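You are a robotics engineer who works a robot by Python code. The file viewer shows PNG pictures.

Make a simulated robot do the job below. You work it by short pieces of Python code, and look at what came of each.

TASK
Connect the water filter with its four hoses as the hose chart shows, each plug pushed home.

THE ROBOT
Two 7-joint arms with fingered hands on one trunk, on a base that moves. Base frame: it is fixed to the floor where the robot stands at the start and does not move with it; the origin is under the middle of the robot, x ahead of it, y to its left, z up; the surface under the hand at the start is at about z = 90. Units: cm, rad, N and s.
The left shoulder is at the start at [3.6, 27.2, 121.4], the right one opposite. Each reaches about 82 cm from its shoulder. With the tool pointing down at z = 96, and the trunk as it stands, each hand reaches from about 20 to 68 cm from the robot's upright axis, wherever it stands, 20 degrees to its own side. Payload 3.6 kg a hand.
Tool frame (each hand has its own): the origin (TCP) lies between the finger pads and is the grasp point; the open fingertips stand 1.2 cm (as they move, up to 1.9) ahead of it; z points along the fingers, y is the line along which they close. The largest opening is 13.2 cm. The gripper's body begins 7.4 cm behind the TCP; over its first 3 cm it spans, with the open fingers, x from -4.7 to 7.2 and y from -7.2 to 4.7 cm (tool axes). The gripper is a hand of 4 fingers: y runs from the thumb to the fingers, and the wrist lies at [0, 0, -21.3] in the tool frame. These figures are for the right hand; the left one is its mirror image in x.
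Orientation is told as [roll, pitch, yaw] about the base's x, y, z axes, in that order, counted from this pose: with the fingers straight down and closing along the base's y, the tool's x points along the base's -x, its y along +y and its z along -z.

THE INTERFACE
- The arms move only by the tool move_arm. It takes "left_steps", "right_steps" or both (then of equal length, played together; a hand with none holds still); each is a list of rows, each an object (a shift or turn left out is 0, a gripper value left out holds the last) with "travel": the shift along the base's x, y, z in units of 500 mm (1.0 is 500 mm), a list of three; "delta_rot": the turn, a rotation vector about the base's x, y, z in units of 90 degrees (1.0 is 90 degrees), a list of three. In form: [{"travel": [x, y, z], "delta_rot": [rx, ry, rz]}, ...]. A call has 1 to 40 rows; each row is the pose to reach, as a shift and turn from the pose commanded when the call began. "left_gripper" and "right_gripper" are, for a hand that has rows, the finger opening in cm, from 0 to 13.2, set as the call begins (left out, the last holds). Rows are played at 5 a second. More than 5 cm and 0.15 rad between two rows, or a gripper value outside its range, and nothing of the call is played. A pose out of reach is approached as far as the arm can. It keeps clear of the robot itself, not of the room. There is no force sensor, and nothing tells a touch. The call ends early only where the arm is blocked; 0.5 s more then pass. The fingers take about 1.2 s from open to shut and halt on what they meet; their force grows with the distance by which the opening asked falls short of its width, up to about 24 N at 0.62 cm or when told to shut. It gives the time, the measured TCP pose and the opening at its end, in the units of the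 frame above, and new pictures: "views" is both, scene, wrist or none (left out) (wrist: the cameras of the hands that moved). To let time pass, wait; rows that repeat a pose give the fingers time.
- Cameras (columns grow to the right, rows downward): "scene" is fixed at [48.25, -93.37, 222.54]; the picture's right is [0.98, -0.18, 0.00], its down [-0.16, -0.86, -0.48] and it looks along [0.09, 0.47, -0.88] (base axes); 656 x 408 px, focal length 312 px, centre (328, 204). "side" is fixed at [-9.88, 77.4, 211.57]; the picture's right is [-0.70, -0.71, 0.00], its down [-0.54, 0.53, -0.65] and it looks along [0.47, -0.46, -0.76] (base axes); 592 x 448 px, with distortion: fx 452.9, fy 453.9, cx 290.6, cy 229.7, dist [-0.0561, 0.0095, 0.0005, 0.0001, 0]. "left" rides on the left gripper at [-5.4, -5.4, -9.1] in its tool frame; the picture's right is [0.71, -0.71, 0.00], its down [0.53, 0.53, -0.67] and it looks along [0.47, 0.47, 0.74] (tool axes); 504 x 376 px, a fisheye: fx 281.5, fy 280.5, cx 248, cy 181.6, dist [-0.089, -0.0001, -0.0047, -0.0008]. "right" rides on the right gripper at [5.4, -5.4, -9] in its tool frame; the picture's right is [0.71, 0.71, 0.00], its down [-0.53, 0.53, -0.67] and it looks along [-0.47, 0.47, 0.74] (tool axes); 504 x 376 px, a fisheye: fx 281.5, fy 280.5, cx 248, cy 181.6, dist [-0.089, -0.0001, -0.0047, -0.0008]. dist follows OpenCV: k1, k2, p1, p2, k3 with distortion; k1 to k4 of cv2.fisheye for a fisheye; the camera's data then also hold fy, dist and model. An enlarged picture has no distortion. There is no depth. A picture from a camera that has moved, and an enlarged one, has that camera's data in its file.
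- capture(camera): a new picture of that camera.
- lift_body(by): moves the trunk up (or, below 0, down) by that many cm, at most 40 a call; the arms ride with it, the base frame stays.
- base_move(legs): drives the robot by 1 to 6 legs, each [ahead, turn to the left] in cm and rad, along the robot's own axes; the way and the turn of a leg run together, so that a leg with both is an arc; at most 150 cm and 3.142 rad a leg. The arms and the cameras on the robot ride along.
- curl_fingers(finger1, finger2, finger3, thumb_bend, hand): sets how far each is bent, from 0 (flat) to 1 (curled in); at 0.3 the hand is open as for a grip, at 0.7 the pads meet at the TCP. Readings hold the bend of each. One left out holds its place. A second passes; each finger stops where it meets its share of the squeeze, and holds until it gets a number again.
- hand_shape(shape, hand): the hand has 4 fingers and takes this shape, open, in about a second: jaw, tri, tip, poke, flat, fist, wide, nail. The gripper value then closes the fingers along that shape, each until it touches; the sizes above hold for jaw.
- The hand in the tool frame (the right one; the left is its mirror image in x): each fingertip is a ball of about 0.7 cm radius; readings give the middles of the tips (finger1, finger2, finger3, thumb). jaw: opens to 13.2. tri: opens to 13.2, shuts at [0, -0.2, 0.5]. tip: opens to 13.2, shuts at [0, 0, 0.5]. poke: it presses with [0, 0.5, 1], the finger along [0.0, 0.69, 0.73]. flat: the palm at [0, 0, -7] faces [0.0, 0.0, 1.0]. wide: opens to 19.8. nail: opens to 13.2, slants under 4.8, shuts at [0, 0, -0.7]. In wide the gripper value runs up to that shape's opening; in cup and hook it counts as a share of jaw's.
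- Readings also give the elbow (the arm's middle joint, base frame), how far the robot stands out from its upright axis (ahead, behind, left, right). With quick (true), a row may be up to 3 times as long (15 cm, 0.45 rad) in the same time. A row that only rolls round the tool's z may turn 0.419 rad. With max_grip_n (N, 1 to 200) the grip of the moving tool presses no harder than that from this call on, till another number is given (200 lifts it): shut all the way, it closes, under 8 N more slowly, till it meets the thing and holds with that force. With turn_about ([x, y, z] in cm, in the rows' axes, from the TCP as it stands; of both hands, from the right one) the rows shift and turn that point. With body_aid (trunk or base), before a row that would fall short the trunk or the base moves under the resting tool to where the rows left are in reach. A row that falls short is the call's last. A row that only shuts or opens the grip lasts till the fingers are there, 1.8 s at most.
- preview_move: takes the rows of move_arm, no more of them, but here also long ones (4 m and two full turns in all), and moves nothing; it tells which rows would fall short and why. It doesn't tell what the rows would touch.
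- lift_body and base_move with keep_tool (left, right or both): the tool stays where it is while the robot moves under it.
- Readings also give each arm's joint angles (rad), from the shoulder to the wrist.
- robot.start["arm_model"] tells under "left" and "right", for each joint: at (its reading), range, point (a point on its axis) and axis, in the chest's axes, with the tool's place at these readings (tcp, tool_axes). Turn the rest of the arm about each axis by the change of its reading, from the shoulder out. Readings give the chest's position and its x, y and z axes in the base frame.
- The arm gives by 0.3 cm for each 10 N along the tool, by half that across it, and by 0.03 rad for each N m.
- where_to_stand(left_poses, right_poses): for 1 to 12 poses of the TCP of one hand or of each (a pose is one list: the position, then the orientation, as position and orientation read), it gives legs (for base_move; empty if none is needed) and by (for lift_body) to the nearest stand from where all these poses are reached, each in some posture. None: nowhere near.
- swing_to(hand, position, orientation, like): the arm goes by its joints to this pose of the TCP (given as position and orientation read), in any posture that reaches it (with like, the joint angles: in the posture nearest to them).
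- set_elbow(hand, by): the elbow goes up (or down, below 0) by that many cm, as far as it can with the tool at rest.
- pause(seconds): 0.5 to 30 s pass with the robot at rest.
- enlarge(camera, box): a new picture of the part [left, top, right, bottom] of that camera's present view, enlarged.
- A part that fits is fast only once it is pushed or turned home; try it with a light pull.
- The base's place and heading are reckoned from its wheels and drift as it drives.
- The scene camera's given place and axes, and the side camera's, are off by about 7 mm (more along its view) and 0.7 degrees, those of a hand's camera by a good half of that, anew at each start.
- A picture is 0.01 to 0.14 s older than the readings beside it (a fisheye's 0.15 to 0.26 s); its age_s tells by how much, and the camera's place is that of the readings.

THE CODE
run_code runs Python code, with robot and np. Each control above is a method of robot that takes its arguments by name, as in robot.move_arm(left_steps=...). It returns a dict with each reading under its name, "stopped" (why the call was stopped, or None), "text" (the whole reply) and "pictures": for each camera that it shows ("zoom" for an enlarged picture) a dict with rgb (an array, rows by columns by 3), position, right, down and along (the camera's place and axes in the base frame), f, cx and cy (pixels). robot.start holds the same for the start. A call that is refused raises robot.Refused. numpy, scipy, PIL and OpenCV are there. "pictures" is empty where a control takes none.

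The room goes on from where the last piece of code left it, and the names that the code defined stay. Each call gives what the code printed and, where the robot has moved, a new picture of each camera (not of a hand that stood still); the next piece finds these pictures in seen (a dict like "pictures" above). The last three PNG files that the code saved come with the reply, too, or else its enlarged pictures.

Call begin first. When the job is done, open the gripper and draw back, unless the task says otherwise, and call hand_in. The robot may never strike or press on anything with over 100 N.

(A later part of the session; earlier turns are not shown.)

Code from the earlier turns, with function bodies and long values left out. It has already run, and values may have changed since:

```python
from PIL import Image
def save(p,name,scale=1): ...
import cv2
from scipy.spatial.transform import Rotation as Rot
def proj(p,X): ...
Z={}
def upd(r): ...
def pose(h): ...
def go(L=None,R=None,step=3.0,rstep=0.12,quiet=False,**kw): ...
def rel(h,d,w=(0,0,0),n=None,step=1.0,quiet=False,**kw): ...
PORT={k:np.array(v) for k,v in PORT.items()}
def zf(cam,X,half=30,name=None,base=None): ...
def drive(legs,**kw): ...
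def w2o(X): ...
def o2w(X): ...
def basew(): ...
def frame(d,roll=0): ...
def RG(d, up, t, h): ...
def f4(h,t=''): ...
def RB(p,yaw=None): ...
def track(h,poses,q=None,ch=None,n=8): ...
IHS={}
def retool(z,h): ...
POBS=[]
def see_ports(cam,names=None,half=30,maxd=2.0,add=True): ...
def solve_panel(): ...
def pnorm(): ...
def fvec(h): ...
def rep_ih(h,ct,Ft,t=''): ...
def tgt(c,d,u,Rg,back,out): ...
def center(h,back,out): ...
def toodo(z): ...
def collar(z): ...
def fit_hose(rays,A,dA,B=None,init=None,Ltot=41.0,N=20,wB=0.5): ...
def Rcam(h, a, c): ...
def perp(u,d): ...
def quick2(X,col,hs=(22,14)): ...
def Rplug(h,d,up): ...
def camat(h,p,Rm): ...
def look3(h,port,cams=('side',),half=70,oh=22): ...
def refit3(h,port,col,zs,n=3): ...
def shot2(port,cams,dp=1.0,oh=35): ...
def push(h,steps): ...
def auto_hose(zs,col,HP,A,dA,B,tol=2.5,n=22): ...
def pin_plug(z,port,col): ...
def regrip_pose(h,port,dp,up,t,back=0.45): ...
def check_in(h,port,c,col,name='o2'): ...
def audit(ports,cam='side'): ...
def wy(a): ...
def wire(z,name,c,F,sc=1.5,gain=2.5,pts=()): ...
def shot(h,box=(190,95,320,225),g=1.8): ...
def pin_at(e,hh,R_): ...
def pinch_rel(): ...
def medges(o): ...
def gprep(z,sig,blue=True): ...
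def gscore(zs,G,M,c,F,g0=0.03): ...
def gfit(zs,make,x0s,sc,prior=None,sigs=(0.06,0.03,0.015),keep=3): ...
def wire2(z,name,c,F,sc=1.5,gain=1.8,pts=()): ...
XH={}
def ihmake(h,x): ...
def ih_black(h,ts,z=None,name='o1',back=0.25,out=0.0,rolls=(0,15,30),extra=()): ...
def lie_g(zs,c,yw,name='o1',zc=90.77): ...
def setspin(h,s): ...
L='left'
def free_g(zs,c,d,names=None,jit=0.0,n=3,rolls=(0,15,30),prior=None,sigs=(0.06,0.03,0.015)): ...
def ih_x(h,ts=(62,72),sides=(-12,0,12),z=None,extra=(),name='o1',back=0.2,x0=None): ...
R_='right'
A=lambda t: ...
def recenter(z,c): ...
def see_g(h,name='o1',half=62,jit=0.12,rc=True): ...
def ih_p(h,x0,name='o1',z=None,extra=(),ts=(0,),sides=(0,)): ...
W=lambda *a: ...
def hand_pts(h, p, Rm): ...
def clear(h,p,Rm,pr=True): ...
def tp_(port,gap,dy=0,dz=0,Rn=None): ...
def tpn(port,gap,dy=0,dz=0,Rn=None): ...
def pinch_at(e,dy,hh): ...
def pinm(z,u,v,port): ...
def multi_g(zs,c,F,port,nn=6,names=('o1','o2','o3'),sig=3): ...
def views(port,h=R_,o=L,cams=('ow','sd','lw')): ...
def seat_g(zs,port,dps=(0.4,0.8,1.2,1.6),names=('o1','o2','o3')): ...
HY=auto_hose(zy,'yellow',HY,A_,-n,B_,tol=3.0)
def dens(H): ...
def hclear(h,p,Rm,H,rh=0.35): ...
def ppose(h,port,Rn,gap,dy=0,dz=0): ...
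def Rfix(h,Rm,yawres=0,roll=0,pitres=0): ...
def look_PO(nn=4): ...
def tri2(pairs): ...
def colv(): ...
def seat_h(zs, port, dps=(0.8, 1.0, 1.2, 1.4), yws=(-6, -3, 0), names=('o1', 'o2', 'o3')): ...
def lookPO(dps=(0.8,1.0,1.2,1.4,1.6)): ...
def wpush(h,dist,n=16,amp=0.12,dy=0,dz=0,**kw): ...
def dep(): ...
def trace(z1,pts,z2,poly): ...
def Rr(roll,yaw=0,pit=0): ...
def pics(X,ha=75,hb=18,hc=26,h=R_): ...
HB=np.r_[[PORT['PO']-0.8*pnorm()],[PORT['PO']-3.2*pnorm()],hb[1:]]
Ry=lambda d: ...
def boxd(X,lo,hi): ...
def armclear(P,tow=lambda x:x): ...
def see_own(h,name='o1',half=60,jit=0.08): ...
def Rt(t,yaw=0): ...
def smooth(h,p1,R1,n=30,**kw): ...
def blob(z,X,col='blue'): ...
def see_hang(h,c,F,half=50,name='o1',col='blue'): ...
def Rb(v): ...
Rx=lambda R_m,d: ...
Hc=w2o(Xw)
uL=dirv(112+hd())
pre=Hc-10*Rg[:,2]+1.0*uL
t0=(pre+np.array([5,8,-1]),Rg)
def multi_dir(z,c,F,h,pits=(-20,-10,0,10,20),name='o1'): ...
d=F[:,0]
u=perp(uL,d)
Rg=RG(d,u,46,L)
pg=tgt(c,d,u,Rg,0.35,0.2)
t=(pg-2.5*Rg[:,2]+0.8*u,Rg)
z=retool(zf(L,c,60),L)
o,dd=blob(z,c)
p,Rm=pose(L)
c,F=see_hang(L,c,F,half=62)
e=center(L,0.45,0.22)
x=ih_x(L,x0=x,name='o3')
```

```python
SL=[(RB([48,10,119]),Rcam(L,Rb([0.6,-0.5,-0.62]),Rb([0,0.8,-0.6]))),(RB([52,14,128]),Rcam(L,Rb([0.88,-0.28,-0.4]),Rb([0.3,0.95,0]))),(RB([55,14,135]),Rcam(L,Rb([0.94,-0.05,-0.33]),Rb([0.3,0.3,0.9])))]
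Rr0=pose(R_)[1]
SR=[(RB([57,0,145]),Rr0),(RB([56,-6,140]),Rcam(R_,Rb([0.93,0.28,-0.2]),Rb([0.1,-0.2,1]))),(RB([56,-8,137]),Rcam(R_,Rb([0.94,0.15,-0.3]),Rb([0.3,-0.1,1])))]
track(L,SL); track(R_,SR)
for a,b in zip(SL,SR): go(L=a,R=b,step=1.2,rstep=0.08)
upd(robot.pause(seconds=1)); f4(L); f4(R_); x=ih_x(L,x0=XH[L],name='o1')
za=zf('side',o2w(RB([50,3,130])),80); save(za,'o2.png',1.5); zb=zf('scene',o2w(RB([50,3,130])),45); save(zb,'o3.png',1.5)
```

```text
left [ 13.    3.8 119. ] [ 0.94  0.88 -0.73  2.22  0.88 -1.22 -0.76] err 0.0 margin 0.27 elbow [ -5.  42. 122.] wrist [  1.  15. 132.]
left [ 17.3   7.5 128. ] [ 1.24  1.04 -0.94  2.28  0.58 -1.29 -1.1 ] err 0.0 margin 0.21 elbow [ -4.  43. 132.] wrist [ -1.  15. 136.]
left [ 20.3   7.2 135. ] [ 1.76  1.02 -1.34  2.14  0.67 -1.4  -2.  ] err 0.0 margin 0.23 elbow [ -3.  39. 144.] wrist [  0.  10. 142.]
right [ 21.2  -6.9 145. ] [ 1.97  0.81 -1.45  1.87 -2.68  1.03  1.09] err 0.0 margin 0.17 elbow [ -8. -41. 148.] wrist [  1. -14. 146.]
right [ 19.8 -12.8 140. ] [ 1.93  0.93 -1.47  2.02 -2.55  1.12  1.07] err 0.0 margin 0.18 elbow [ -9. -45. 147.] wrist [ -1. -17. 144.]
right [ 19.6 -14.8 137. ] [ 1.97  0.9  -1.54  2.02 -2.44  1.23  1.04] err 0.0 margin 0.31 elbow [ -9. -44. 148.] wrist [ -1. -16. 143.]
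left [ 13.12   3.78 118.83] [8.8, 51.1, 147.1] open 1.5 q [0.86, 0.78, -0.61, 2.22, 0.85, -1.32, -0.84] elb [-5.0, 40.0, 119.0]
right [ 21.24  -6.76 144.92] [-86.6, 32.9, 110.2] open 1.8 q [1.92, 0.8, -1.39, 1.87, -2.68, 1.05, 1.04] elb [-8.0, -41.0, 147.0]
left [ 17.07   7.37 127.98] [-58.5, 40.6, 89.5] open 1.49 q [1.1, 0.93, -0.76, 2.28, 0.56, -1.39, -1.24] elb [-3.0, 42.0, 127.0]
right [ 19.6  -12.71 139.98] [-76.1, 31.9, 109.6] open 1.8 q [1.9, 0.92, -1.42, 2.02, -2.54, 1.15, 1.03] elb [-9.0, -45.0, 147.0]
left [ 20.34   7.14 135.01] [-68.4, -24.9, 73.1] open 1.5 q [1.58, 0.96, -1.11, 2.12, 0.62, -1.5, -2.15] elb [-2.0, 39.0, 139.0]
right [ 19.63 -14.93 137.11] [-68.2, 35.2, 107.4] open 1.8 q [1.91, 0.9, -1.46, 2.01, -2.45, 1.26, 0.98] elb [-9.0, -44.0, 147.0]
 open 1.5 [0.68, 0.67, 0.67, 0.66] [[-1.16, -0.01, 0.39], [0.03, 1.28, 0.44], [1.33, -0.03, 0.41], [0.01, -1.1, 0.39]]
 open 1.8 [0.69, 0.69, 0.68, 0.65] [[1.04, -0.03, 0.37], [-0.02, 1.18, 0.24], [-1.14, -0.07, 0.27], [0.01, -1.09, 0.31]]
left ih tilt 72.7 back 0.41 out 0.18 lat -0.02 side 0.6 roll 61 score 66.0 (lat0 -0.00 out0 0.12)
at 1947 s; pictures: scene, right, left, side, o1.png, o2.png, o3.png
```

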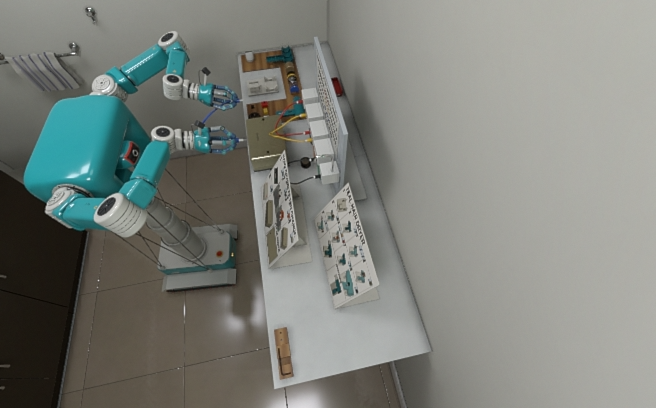

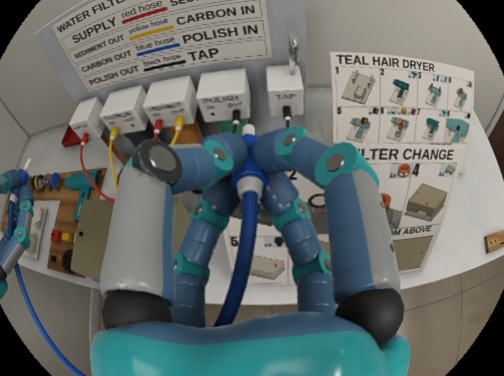

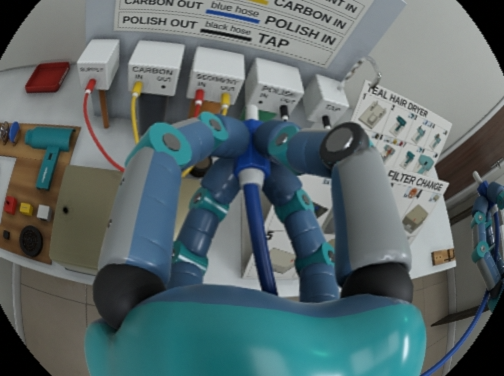

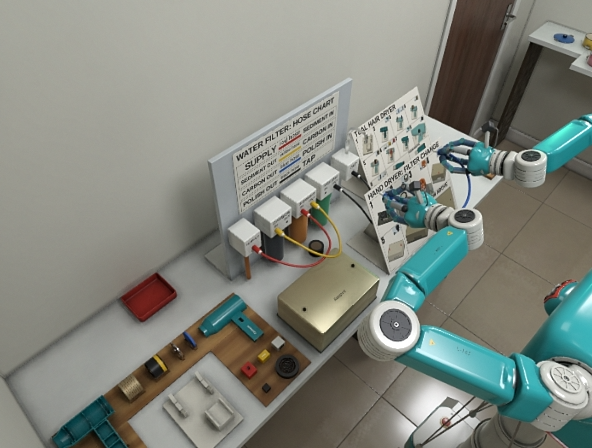

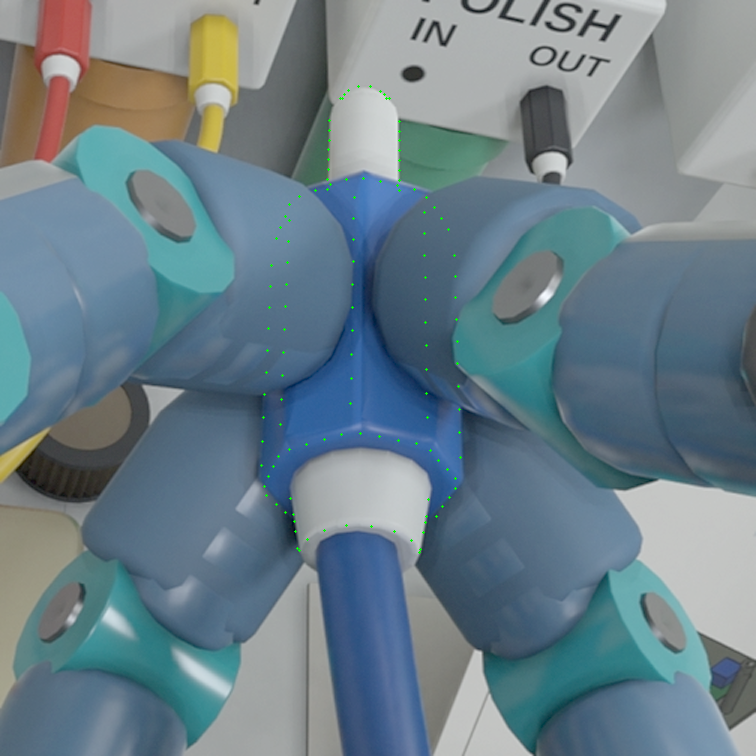

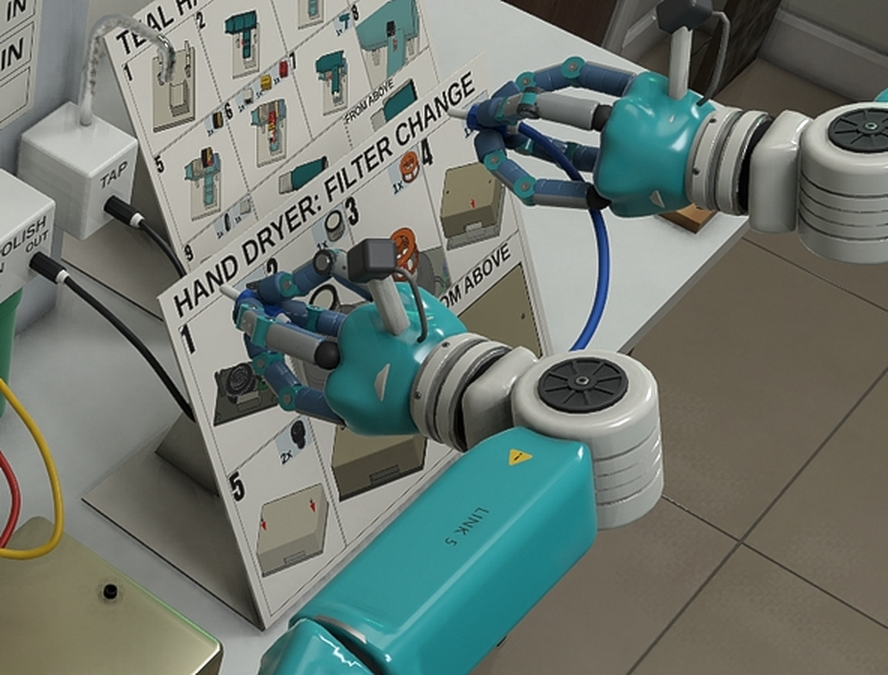

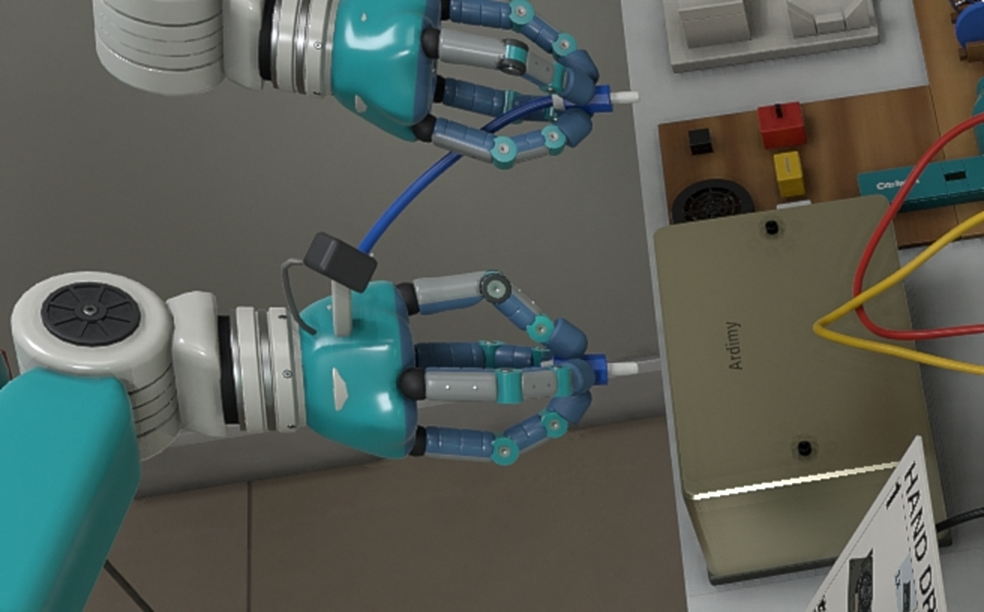

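```python
rel(R_,(0,0,0),n=4,right_gripper=1.1); upd(robot.pause(seconds=1.5)); f4(R_); x=ih_x(R_,ts=(68,76,84),sides=(0,),name='o1')
```

```text
right [ 19.62 -14.92 137.12] [-68.2, 35.2, 107.4] open 1.8 q [1.91, 0.9, -1.46, 2.01, -2.45, 1.26, 0.98] elb [-9.0, -44.0, 147.0]
 open 1.8 [0.69, 0.69, 0.68, 0.65] [[1.04, -0.03, 0.37], [-0.02, 1.18, 0.24], [-1.14, -0.07, 0.27], [0.01, -1.09, 0.31]]
right ih tilt 86.7 back 0.28 out -0.03 lat -0.09 side -0.3 roll 14 score 66.3 (lat0 -0.00 out0 0.07)
at 1950 s; pictures: scene, side, o1.png
```

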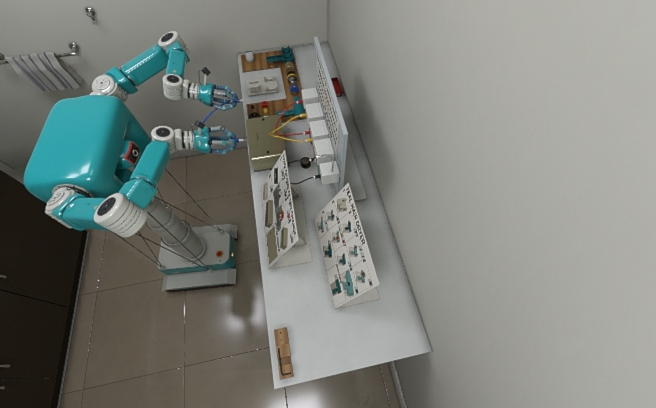

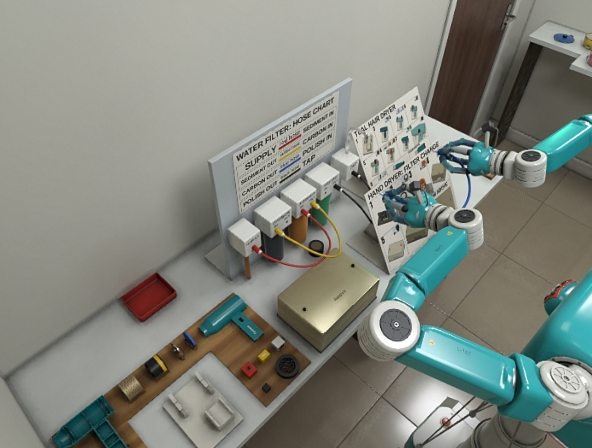

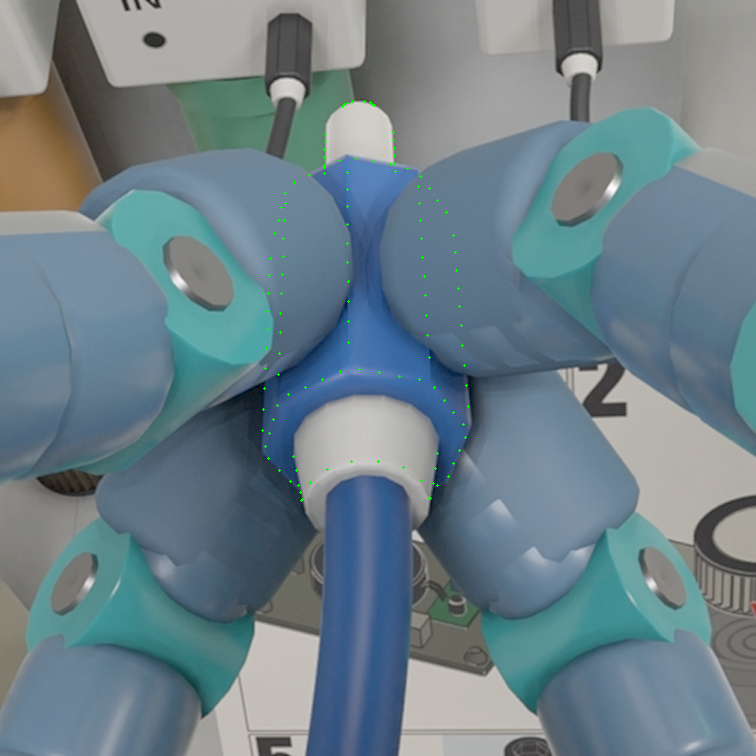

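```python
for g in (1.45,1.8):
    rel(R_,(0,0,0),n=4,right_gripper=g,quiet=True); f4(R_,g); x=ih_x(R_,ts=(68,76,84),sides=(0,),name='o1')
    if x[0]<76: break
```

```text
1.45 open 1.69 [0.68, 0.68, 0.67, 0.65] [[1.2, 0.05, 0.41], [-0.03, 1.22, 0.39], [-1.14, 0.0, 0.42], [-0.01, -1.23, 0.32]]
right ih tilt 85.4 back 0.26 out -0.07 lat -0.09 side -0.0 roll 22 score 65.1 (lat0 0.02 out0 -0.02)
1.8 open 1.82 [0.64, 0.64, 0.64, 0.64] [[1.58, -0.05, 0.52], [0.03, 1.59, 0.51], [-1.75, 0.0, 0.47], [0.03, -1.61, 0.5]]
right ih tilt 90.1 back 0.05 out 0.09 lat 0.00 side 3.5 roll 21 score 50.7 (lat0 -0.07 out0 0.05)
at 1953 s; pictures: scene, side, o1.png
```

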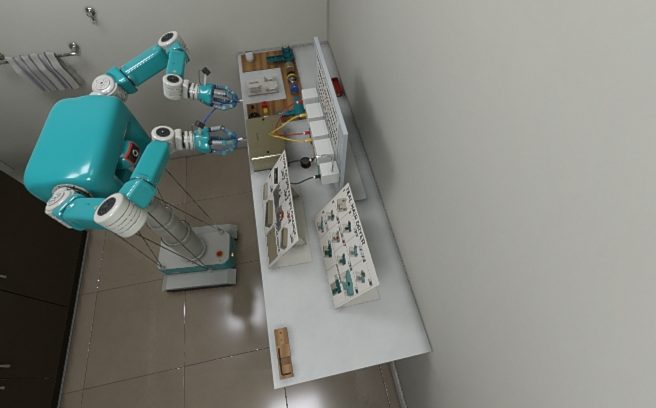

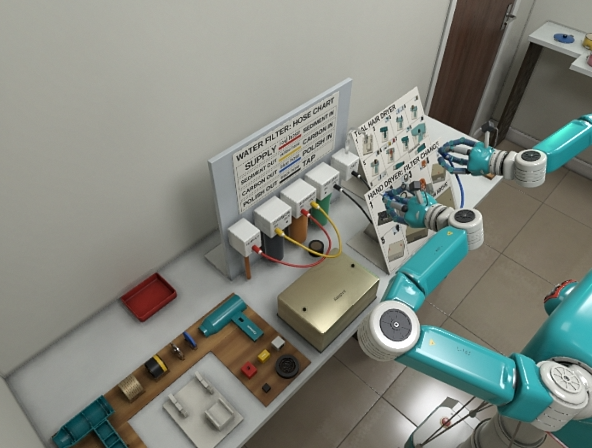

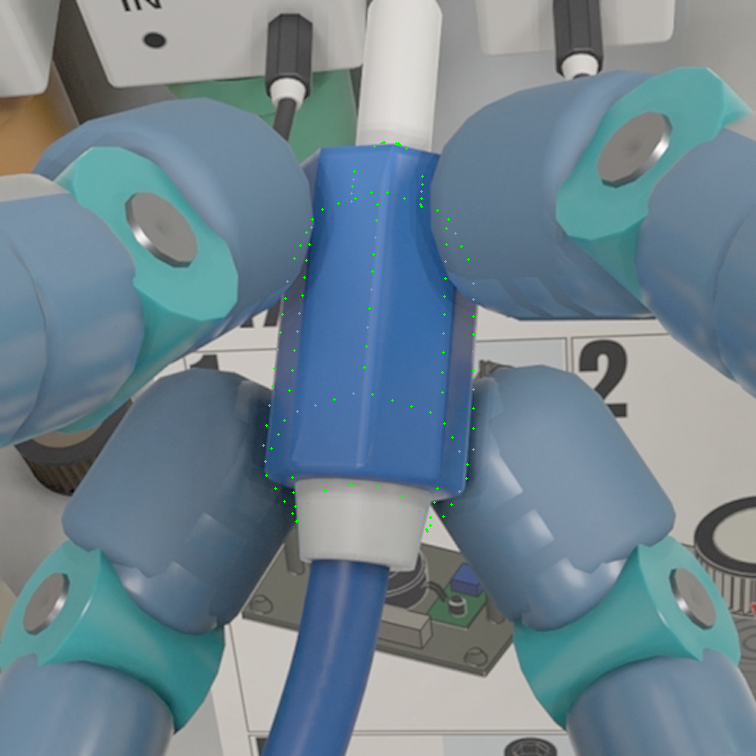

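```python
rel(R_,(0,0,0),n=5,right_gripper=1.15,quiet=True); f4(R_); x=ih_x(R_,ts=(55,65,75),sides=(0,),name='o1')
upd(robot.pause(seconds=2)); f4(R_); x=ih_x(R_,x0=x,name='o2')
```

```text
open 1.57 [0.69, 0.68, 0.68, 0.66] [[0.98, -0.07, 0.31], [-0.05, 1.1, 0.35], [-1.1, -0.03, 0.4], [-0.02, -0.86, 0.31]]
right ih tilt 72.4 back 0.27 out 0.18 lat -0.06 side -1.2 roll 39 score 55.9 (lat0 0.04 out0 0.13)
 open 1.5 [0.69, 0.68, 0.68, 0.66] [[0.98, -0.07, 0.31], [-0.05, 1.1, 0.35], [-1.16, 0.03, 0.47], [0.03, -1.02, 0.32]]
right ih tilt 72.9 back 0.23 out 0.19 lat -0.09 side -0.9 roll 80 score 59.0 (lat0 -0.04 out0 0.09)
at 1959 s; pictures: scene, right, side, o1.png, o2.png
```

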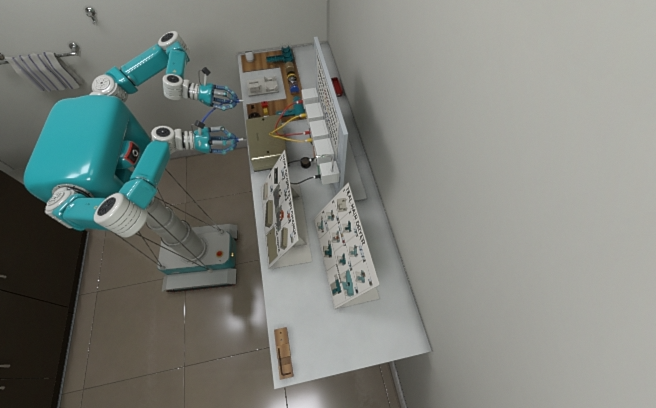

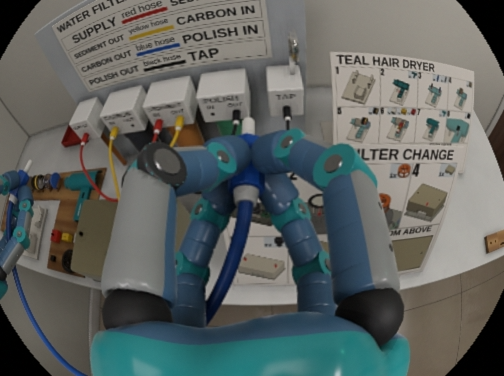

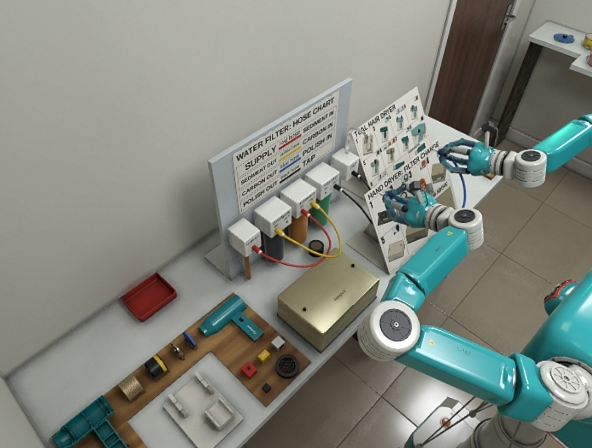

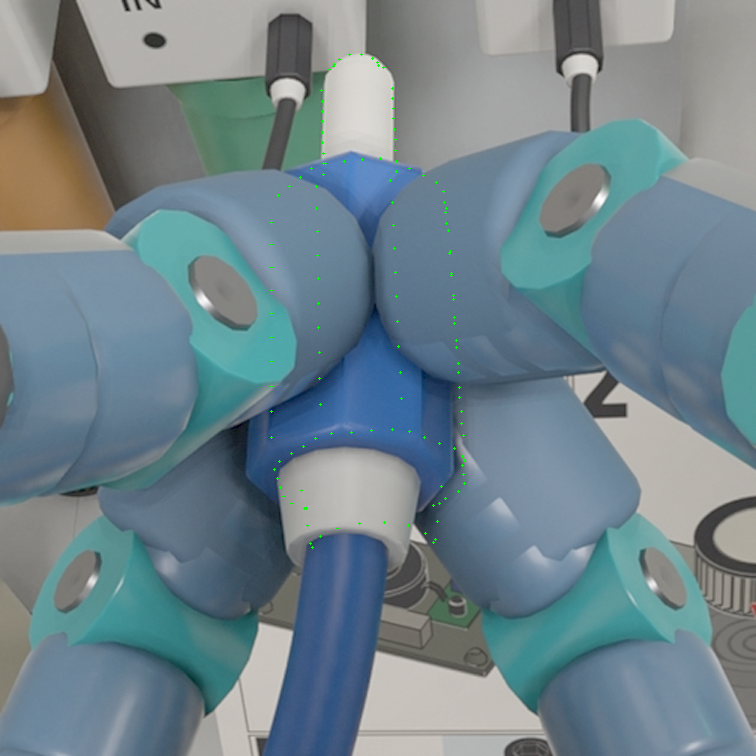

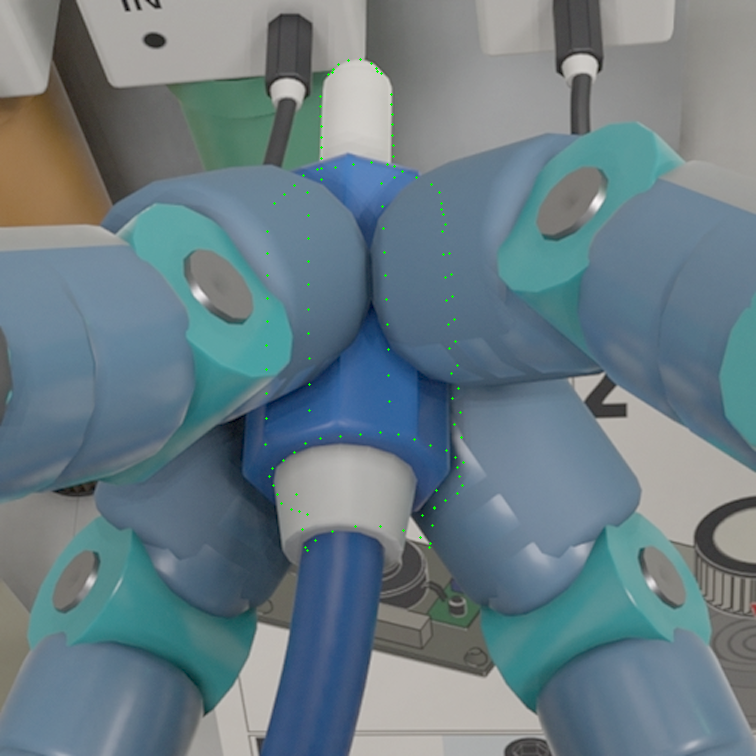

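```python
b=basew(); d_=np.array([-14,9.5])-b[:2]; a_=np.degrees(np.arctan2(d_[1],d_[0])); print(b,a_,np.linalg.norm(d_))
drive([[0,np.radians(a_-b[2]-2)],[np.linalg.norm(d_)-1.5,0]]); b=basew(); print(b)
drive([[0,np.radians(-b[2]+2)]]); upd(robot.pause(seconds=1.5)); print(basew()); f4(L); f4(R_)
zl=retool(zf(L,PORT['SI'],80),L); zr=retool(zf(R_,PORT['SO'],80),R_)
for z,nm in ((zl,'o1'),(zr,'o2')):
    im=cv2.resize(np.array(z['rgb']).astype(np.uint8),None,fx=1.5,fy=1.5).copy()
    for k in PORT: u,v=proj(z,PORT[k])[0]*1.5; cv2.drawMarker(im,(int(u),int(v)),(255,0,255),cv2.MARKER_CROSS,12,1)
    Image.fromarray(im).save(nm+'.png')
```

```text
[-26.8   -4.13  -3.93] 46.79177425789539 18.70097533975233
base [-21.12, 7.25, 0.76] None out [57.3, 25.0, 49.9, 45.5]
[-12.43   5.7   44.09]
base [-21.33, 10.52, 0.028] None out [57.3, 26.1, 49.9, 45.6]
[-12.68   8.97   2.03]
 open 1.55 [0.68, 0.67, 0.68, 0.66] [[-1.16, -0.01, 0.39], [-0.01, 1.2, 0.41], [1.27, 0.05, 0.48], [-0.01, -1.07, 0.42]]
 open 1.5 [0.71, 0.68, 0.66, 0.66] [[0.78, 0.01, 0.28], [-0.05, 1.1, 0.35], [-1.45, 0.0, 0.55], [0.03, -0.91, 0.24]]
at 1971 s; pictures: scene, right, left, side, o1.png, o2.png
```

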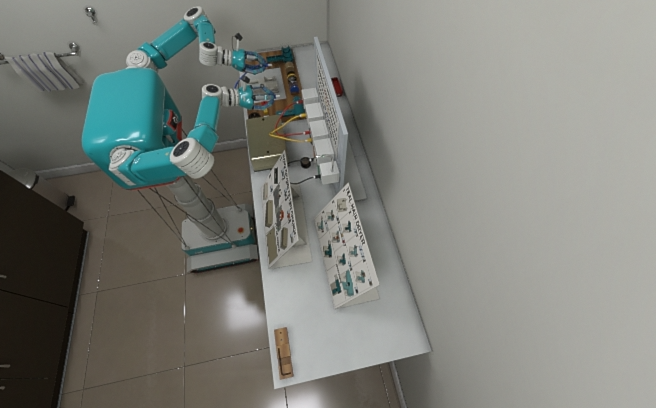

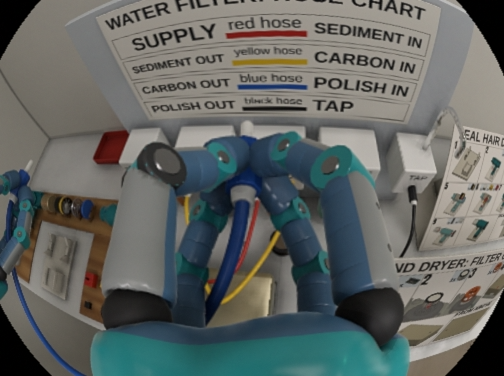

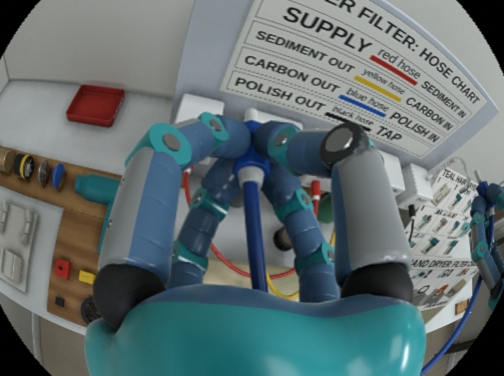

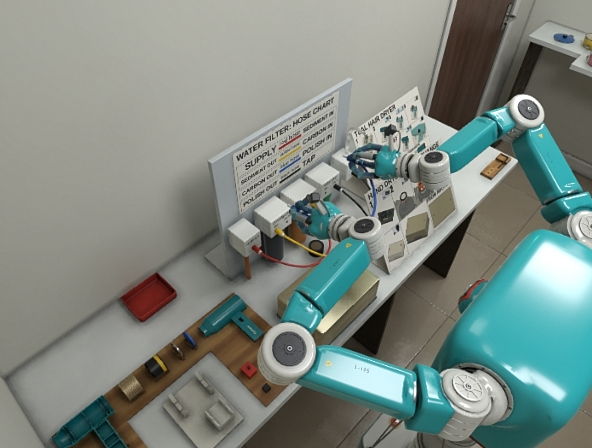

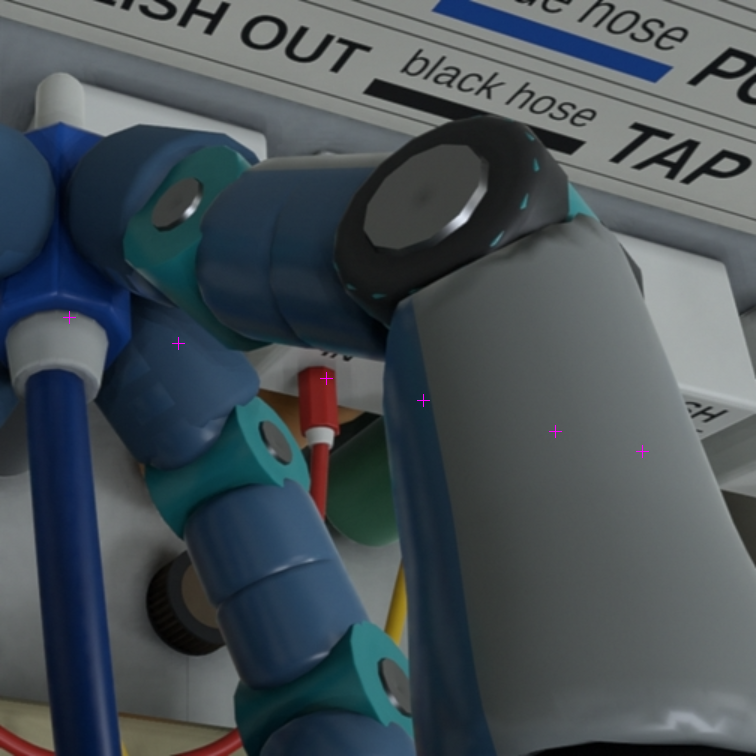

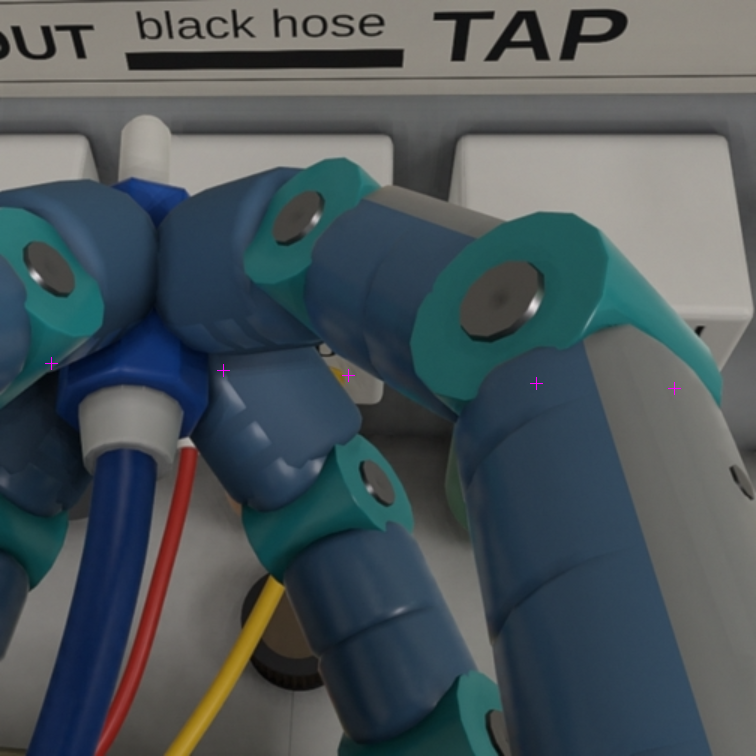

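```python
tl=(W(42,21,131),Rcam(L,[0.68,-0.12,-0.72],[0.7,0,0.7])); tr=(W(42,-1,132),Rcam(R_,[0.68,0.1,-0.72],[0.7,0,0.7]))
track(L,[tl]); track(R_,[tr]); go(L=tl,R=tr,step=1.2,rstep=0.06); upd(robot.pause(seconds=1))
POBS.clear(); a=see_ports(L,['CO','PI']); b=see_ports(R_,['CO','PI'])
zl=retool(zf(L,PORT['SI'],70),L); zr=retool(zf(R_,PORT['SO'],70),R_)
def markp(z,nm):
    im=(np.clip(cv2.resize(np.array(z['rgb']).astype(np.uint8),None,fx=1.5,fy=1.5)/255.,0,1)**(1/1.5)*255).astype(np.uint8).copy()
    for k in PORT: u,v=proj(z,PORT[k])[0]*1.5; cv2.drawMarker(im,(int(u),int(v)),(255,0,255),cv2.MARKER_CROSS,12,1)
    Image.fromarray(im).save(nm+'.png')
markp(zl,'o1'); markp(zr,'o2')
```

```text
left [ 33.4  22.  131. ] [ 1.82  0.9  -1.33  1.82  1.25 -1.27 -2.6 ] err 0.0 margin 0.39 elbow [  8.  51. 145.] wrist [ 19.  25. 146.]
right [ 33.2   0.  132. ] [ 1.95  0.96 -1.48  1.86 -1.82  1.23  0.62] err 0.0 margin 0.48 elbow [  8. -29. 148.] wrist [ 19.  -2. 147.]
left [ 33.36  22.1  130.93] [-37.4, -25.2, 51.1] open 1.53 q [1.66, 0.85, -1.12, 1.82, 1.16, -1.42, -2.65] elb [9.0, 51.0, 141.0]
right [ 33.29   0.04 132.12] [-36.8, 25.8, 129.0] open 1.5 q [1.92, 0.96, -1.43, 1.86, -1.84, 1.26, 0.61] elb [8.0, -30.0, 148.0]
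left {'CO': [0.83, -0.1], 'PI': [1.02, 0.27]}
right {'CO': [1.05, -0.27], 'PI': [0.9, 0.01]}
at 1977 s; pictures: scene, right, left, side, o1.png, o2.png
```

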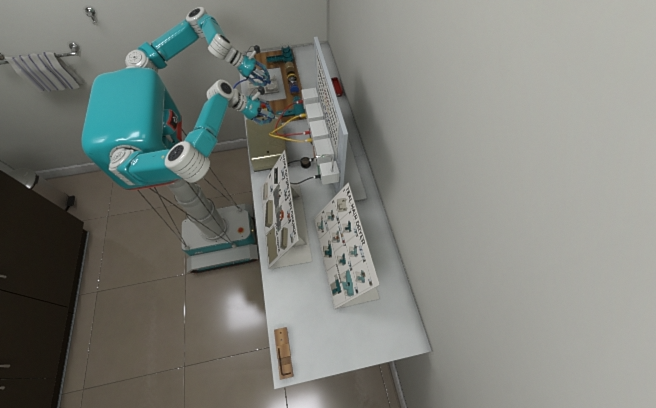

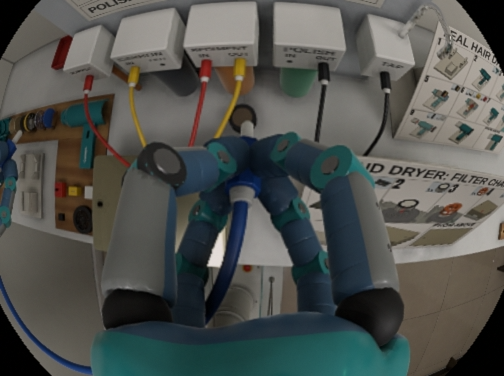

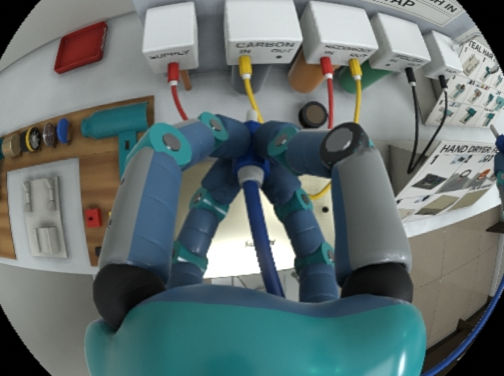

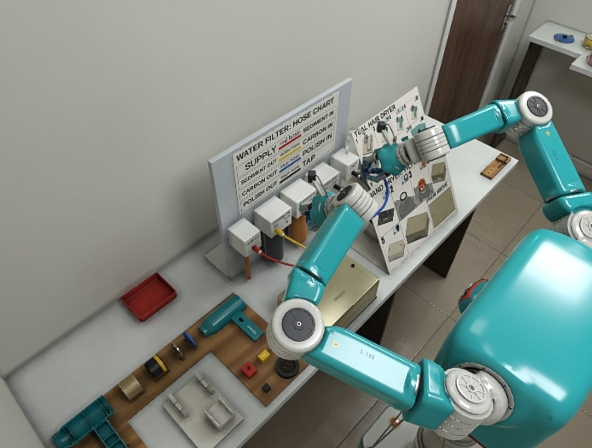

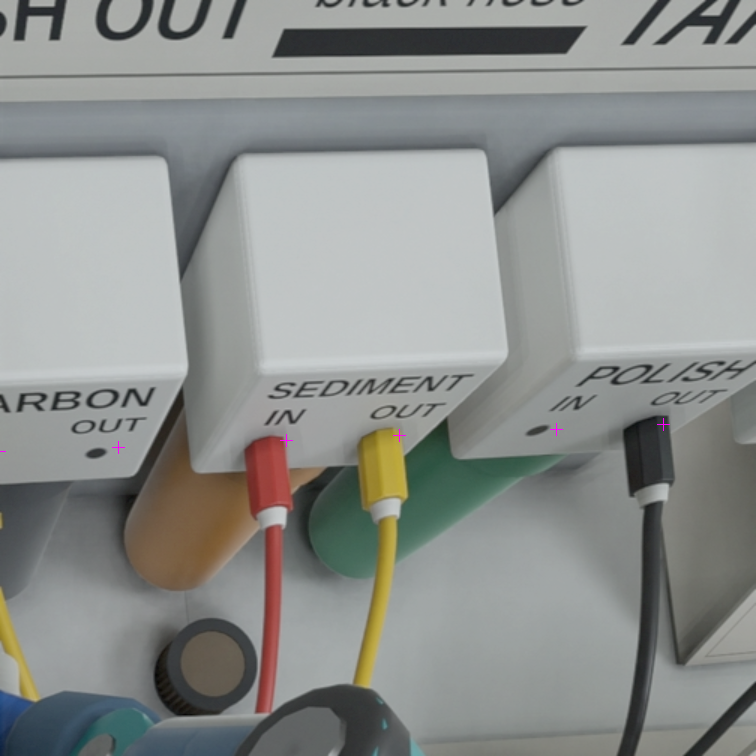

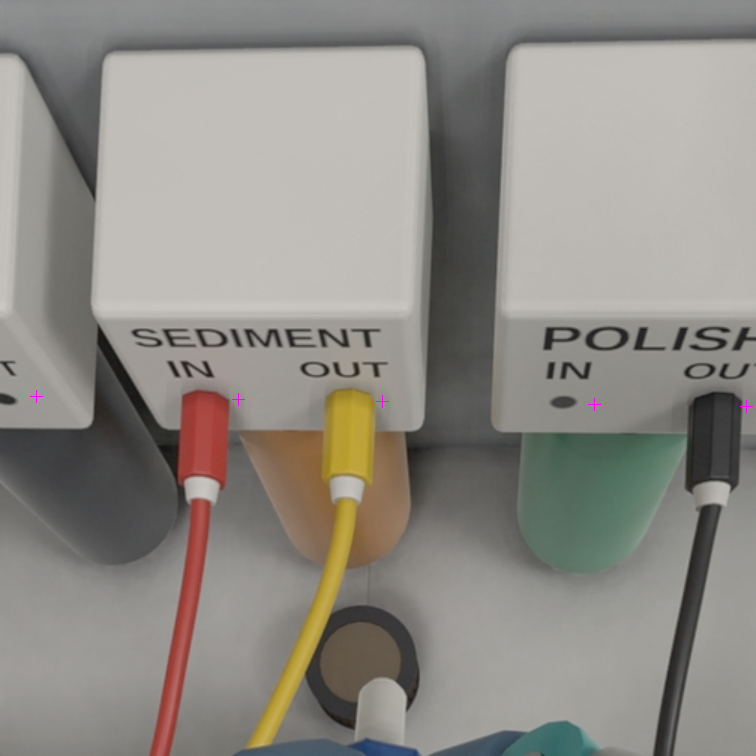

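```python
solve_panel(); print(basew())
def old2w(X):
    th=-0.017039781822016604; t=np.array([-7.99,0.75]); c,s=np.cos(th),np.sin(th); a,b=X[0]-t[0],X[1]-t[1]; return np.array([c*a+s*b,-s*a+c*b,X[2]])
HYw=np.array([old2w(x) for x in HY]); HBw=np.array([old2w(x) for x in HB])
HRw=np.array([(57.1,6.8,110),(55.2,6.8,109.8),(51,7.3,108.5),(47,8.6,106.5),(43.5,11.5,104.8),(42,16,104.3),(43.3,20.5,105),(46.5,24,106.7),(50.5,26.4,108.6),(54.6,27.3,109.8),(56.5,27.3,110)])
zs=[retool(zf(L,W(48,14,108),150),L),retool(zf(R_,W(48,14,108),150),R_),toodo(zf('scene',np.array([48,15,107.]),35))]
n=pnorm()
HRo=np.array([w2o(x) for x in HRw]); HRo=fit_hose([],PORT['SI']-1.3*n,-n,PORT['SU']-1.3*n,init=HRo)
HRo=auto_hose(zs,'red',HRo,PORT['SI']-1.3*n,-n,PORT['SU']-1.3*n); HR=HRo
HY=np.array([w2o(x) for x in HYw]); HY=auto_hose(zs,'yellow',HY,PORT['SO']-1.3*n,-n,PORT['CI']-1.3*n,tol=1.5); HB=np.array([w2o(x) for x in HBw])
print(np.array([o2w(x) for x in HR]).round(1).tolist()); print(np.array([o2w(x) for x in HY]).round(1).tolist())
for z,nm in zip(zs,('o1','o2','o3')):
    im=(np.clip(cv2.resize(np.array(z['rgb']).astype(np.uint8),None,fx=1.5,fy=1.5)/255.,0,1)**(1/1.5)*255).astype(np.uint8).copy()
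    for Hh in (HY,HR):
        for u,v in proj(z,Hh)*1.5: cv2.circle(im,(int(u),int(v)),2,(0,255,0),-1)
    Image.fromarray(im).save(nm+'.png')
```

```text
panel yaw -0.02 dz 0.00 rms 0.007 views 2 SU [ 49.08  29.11 109.96] PO [ 50.06  -7.19 109.96]
[-12.56   8.73   1.62]
hose rms nan
hose rms 0.39
hose rms 0.08
hose rms 0.26
hose rms 0.12
[[57.1, 6.8, 109.9], [55.0, 6.7, 109.9], [53.0, 6.8, 109.8], [51.0, 7.1, 109.7], [49.0, 7.3, 109.4], [47.0, 7.9, 108.9], [45.3, 8.6, 108.2], [43.8, 9.8, 107.4], [42.8, 11.4, 106.6], [42.2, 13.3, 106.1], [42.2, 15.3, 105.7], [42.7, 17.3, 105.7], [43.6, 19.1, 105.9], [44.7, 20.8, 106.3], [45.9, 22.3, 106.9], [47.3, 23.7, 107.6], [48.8, 24.9, 108.4], [50.4, 26.0, 109.0], [52.3, 26.7, 109.5], [54.2, 27.2, 109.7], [56.3, 27.3, 109.9]]
[[57.2, 2.2, 109.9], [55.1, 2.1, 109.9], [53.1, 2.4, 109.8], [51.1, 2.9, 109.8], [49.2, 3.6, 109.8], [47.3, 4.5, 110.0], [45.4, 5.3, 110.1], [43.5, 6.2, 110.0], [41.8, 7.2, 109.7], [40.3, 8.4, 109.1], [39.4, 10.0, 108.1], [39.7, 11.7, 107.1], [41.1, 13.1, 106.4], [42.9, 14.1, 106.3], [44.7, 14.8, 106.8], [46.5, 15.4, 107.7], [48.0, 16.2, 108.8], [49.7, 16.9, 109.7], [51.6, 17.4, 110.1], [53.7, 17.8, 110.2], [55.7, 18.0, 109.9]]
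at 1977 s; pictures: o1.png, o2.png, o3.png
```

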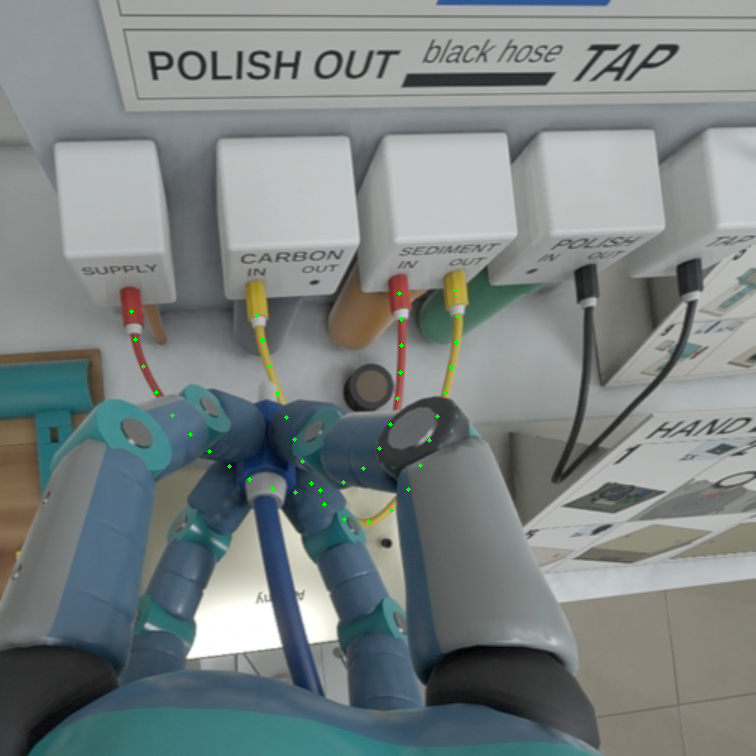

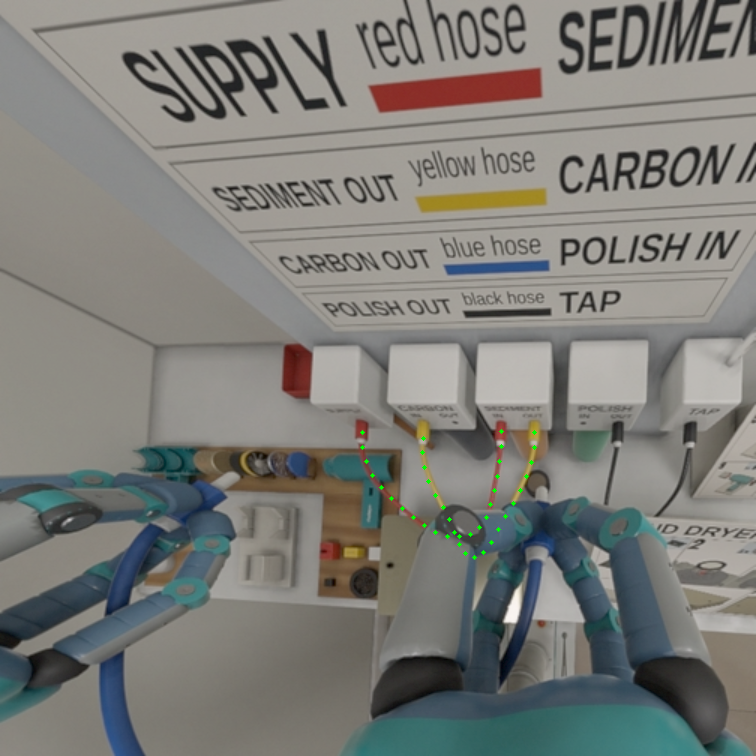

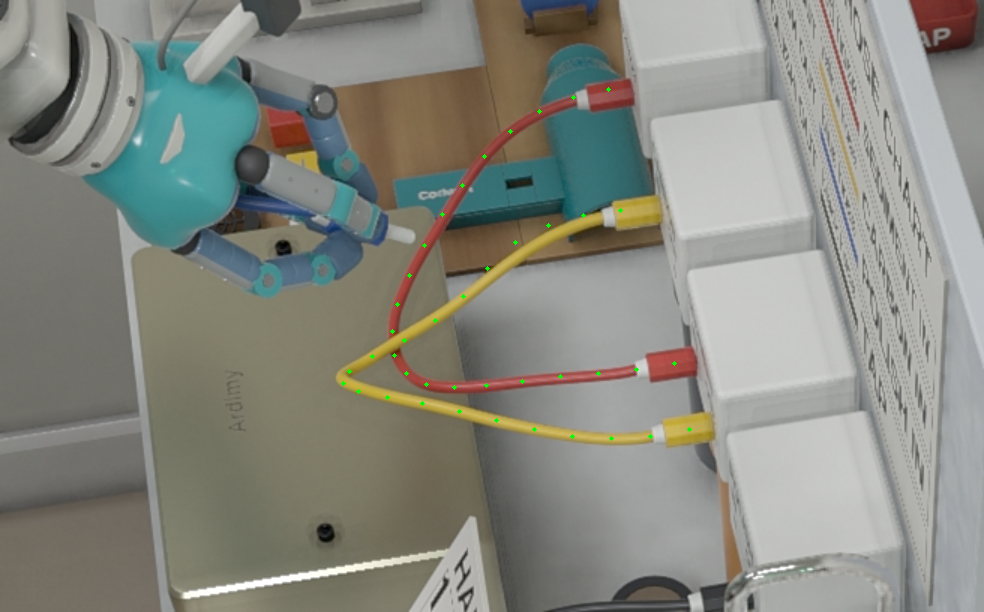

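```python
x=ih_x(L,x0=XH[L],name='o1'); x=ih_x(R_,ts=(70,78),sides=(-8,0,8),name='o2')
def upv(ro): return Rot.from_rotvec(pnorm()*np.radians(ro)).apply([0,0,1.])
for ro in (0,15,30,40):
    Rn=Rplug(L,n,upv(ro)); print(ro,[(round(hclear(L,ppose(L,'CO',Rn,g),Rn,HY),2),round(hclear(L,ppose(L,'CO',Rn,g),Rn,HR),2)) for g in (0.5,-1.62)],Rn[:,2].round(2))
RC=Rplug(L,n,upv(25)); track(L,[(ppose(L,'CO',RC,3,0,10),RC),(ppose(L,'CO',RC,-1.62),RC)])
for ro in (-15,-30,-45,-60):
    Rn=Rplug(R_,n,upv(ro)); print(ro,[(round(clear(R_,ppose(R_,'PI',Rn,g),Rn,pr=False)['sign'],2),round(hclear(R_,ppose(R_,'PI',Rn,g),Rn,HY),2),round(hclear(R_,ppose(R_,'PI',Rn,g),Rn,HB),2)) for g in (0.5,-1.62)],Rn[:,2].round(2))
RI=Rplug(R_,n,upv(-40)); track(R_,[(ppose(R_,'PI',RI,3,3,10),RI),(ppose(R_,'PI',RI,-1.62),RI)])
```

```text
left ih tilt 77.5 back 0.38 out 0.09 lat -0.04 side 0.5 roll 107 score 53.7 (lat0 -0.04 out0 0.05)
right ih tilt 75.9 back 0.28 out 0.32 lat -0.23 side 1.2 roll 38 score 56.0 (lat0 -0.17 out0 0.30)
0 [(np.float64(-0.69), np.float64(0.68)), (np.float64(-0.39), np.float64(1.13))] [ 0.98  0.03 -0.22]
15 [(np.float64(-0.61), np.float64(0.35)), (np.float64(-0.26), np.float64(1.09))] [ 0.97  0.09 -0.21]
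30 [(np.float64(-0.51), np.float64(0.29)), (np.float64(-0.09), np.float64(1.3))] [ 0.97  0.14 -0.18]
40 [(np.float64(-0.36), np.float64(0.38)), (np.float64(-0.05), np.float64(0.91))] [ 0.97  0.17 -0.16]
left [ 42.7  14.9 120.1] [ 1.75  0.35 -1.8   1.46  0.38 -1.37 -2.32] err 0.0 margin 0.38 elbow [ 13.  36. 137.] wrist [ 22.  12. 124.]
left [ 47.3  15.  110.1] [ 1.52  0.17 -1.84  1.05  0.21 -1.18 -2.3 ] err 0.0 margin 0.55 elbow [ 13.  33. 128.] wrist [ 27.  12. 114.]
-15 [(np.float64(-0.56), np.float64(3.77), np.float64(-0.71)), (np.float64(-0.26), np.float64(3.18), np.float64(-0.46))] [ 0.97 -0.02 -0.24]
-30 [(np.float64(0.24), np.float64(2.69), np.float64(-0.51)), (np.float64(0.68), np.float64(2.13), np.float64(-0.32))] [ 0.97 -0.08 -0.22]
-45 [(np.float64(0.89), np.float64(1.8), np.float64(0.26)), (np.float64(1.5), np.float64(1.29), np.float64(0.32))] [ 0.97 -0.13 -0.18]
-60 [(np.float64(0.9), np.float64(1.43), np.float64(1.09)), (np.float64(2.2), np.float64(0.96), np.float64(1.14))] [ 0.97 -0.18 -0.14]
right [ 43.2   0.3 120.5] [ 1.87  0.55 -2.03  1.68 -2.72  1.33  0.72] err 0.0 margin 0.12 elbow [ 14. -19. 142.] wrist [ 22.   3. 125.]
right [ 47.9  -2.5 110.5] [ 1.73  0.38 -2.28  1.37 -2.8   1.14  0.95] err 0.0 margin 0.04 elbow [ 15. -15. 136.] wrist [ 27.  -0. 115.]
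at 1977 s; pictures: o1.png, o2.png
```

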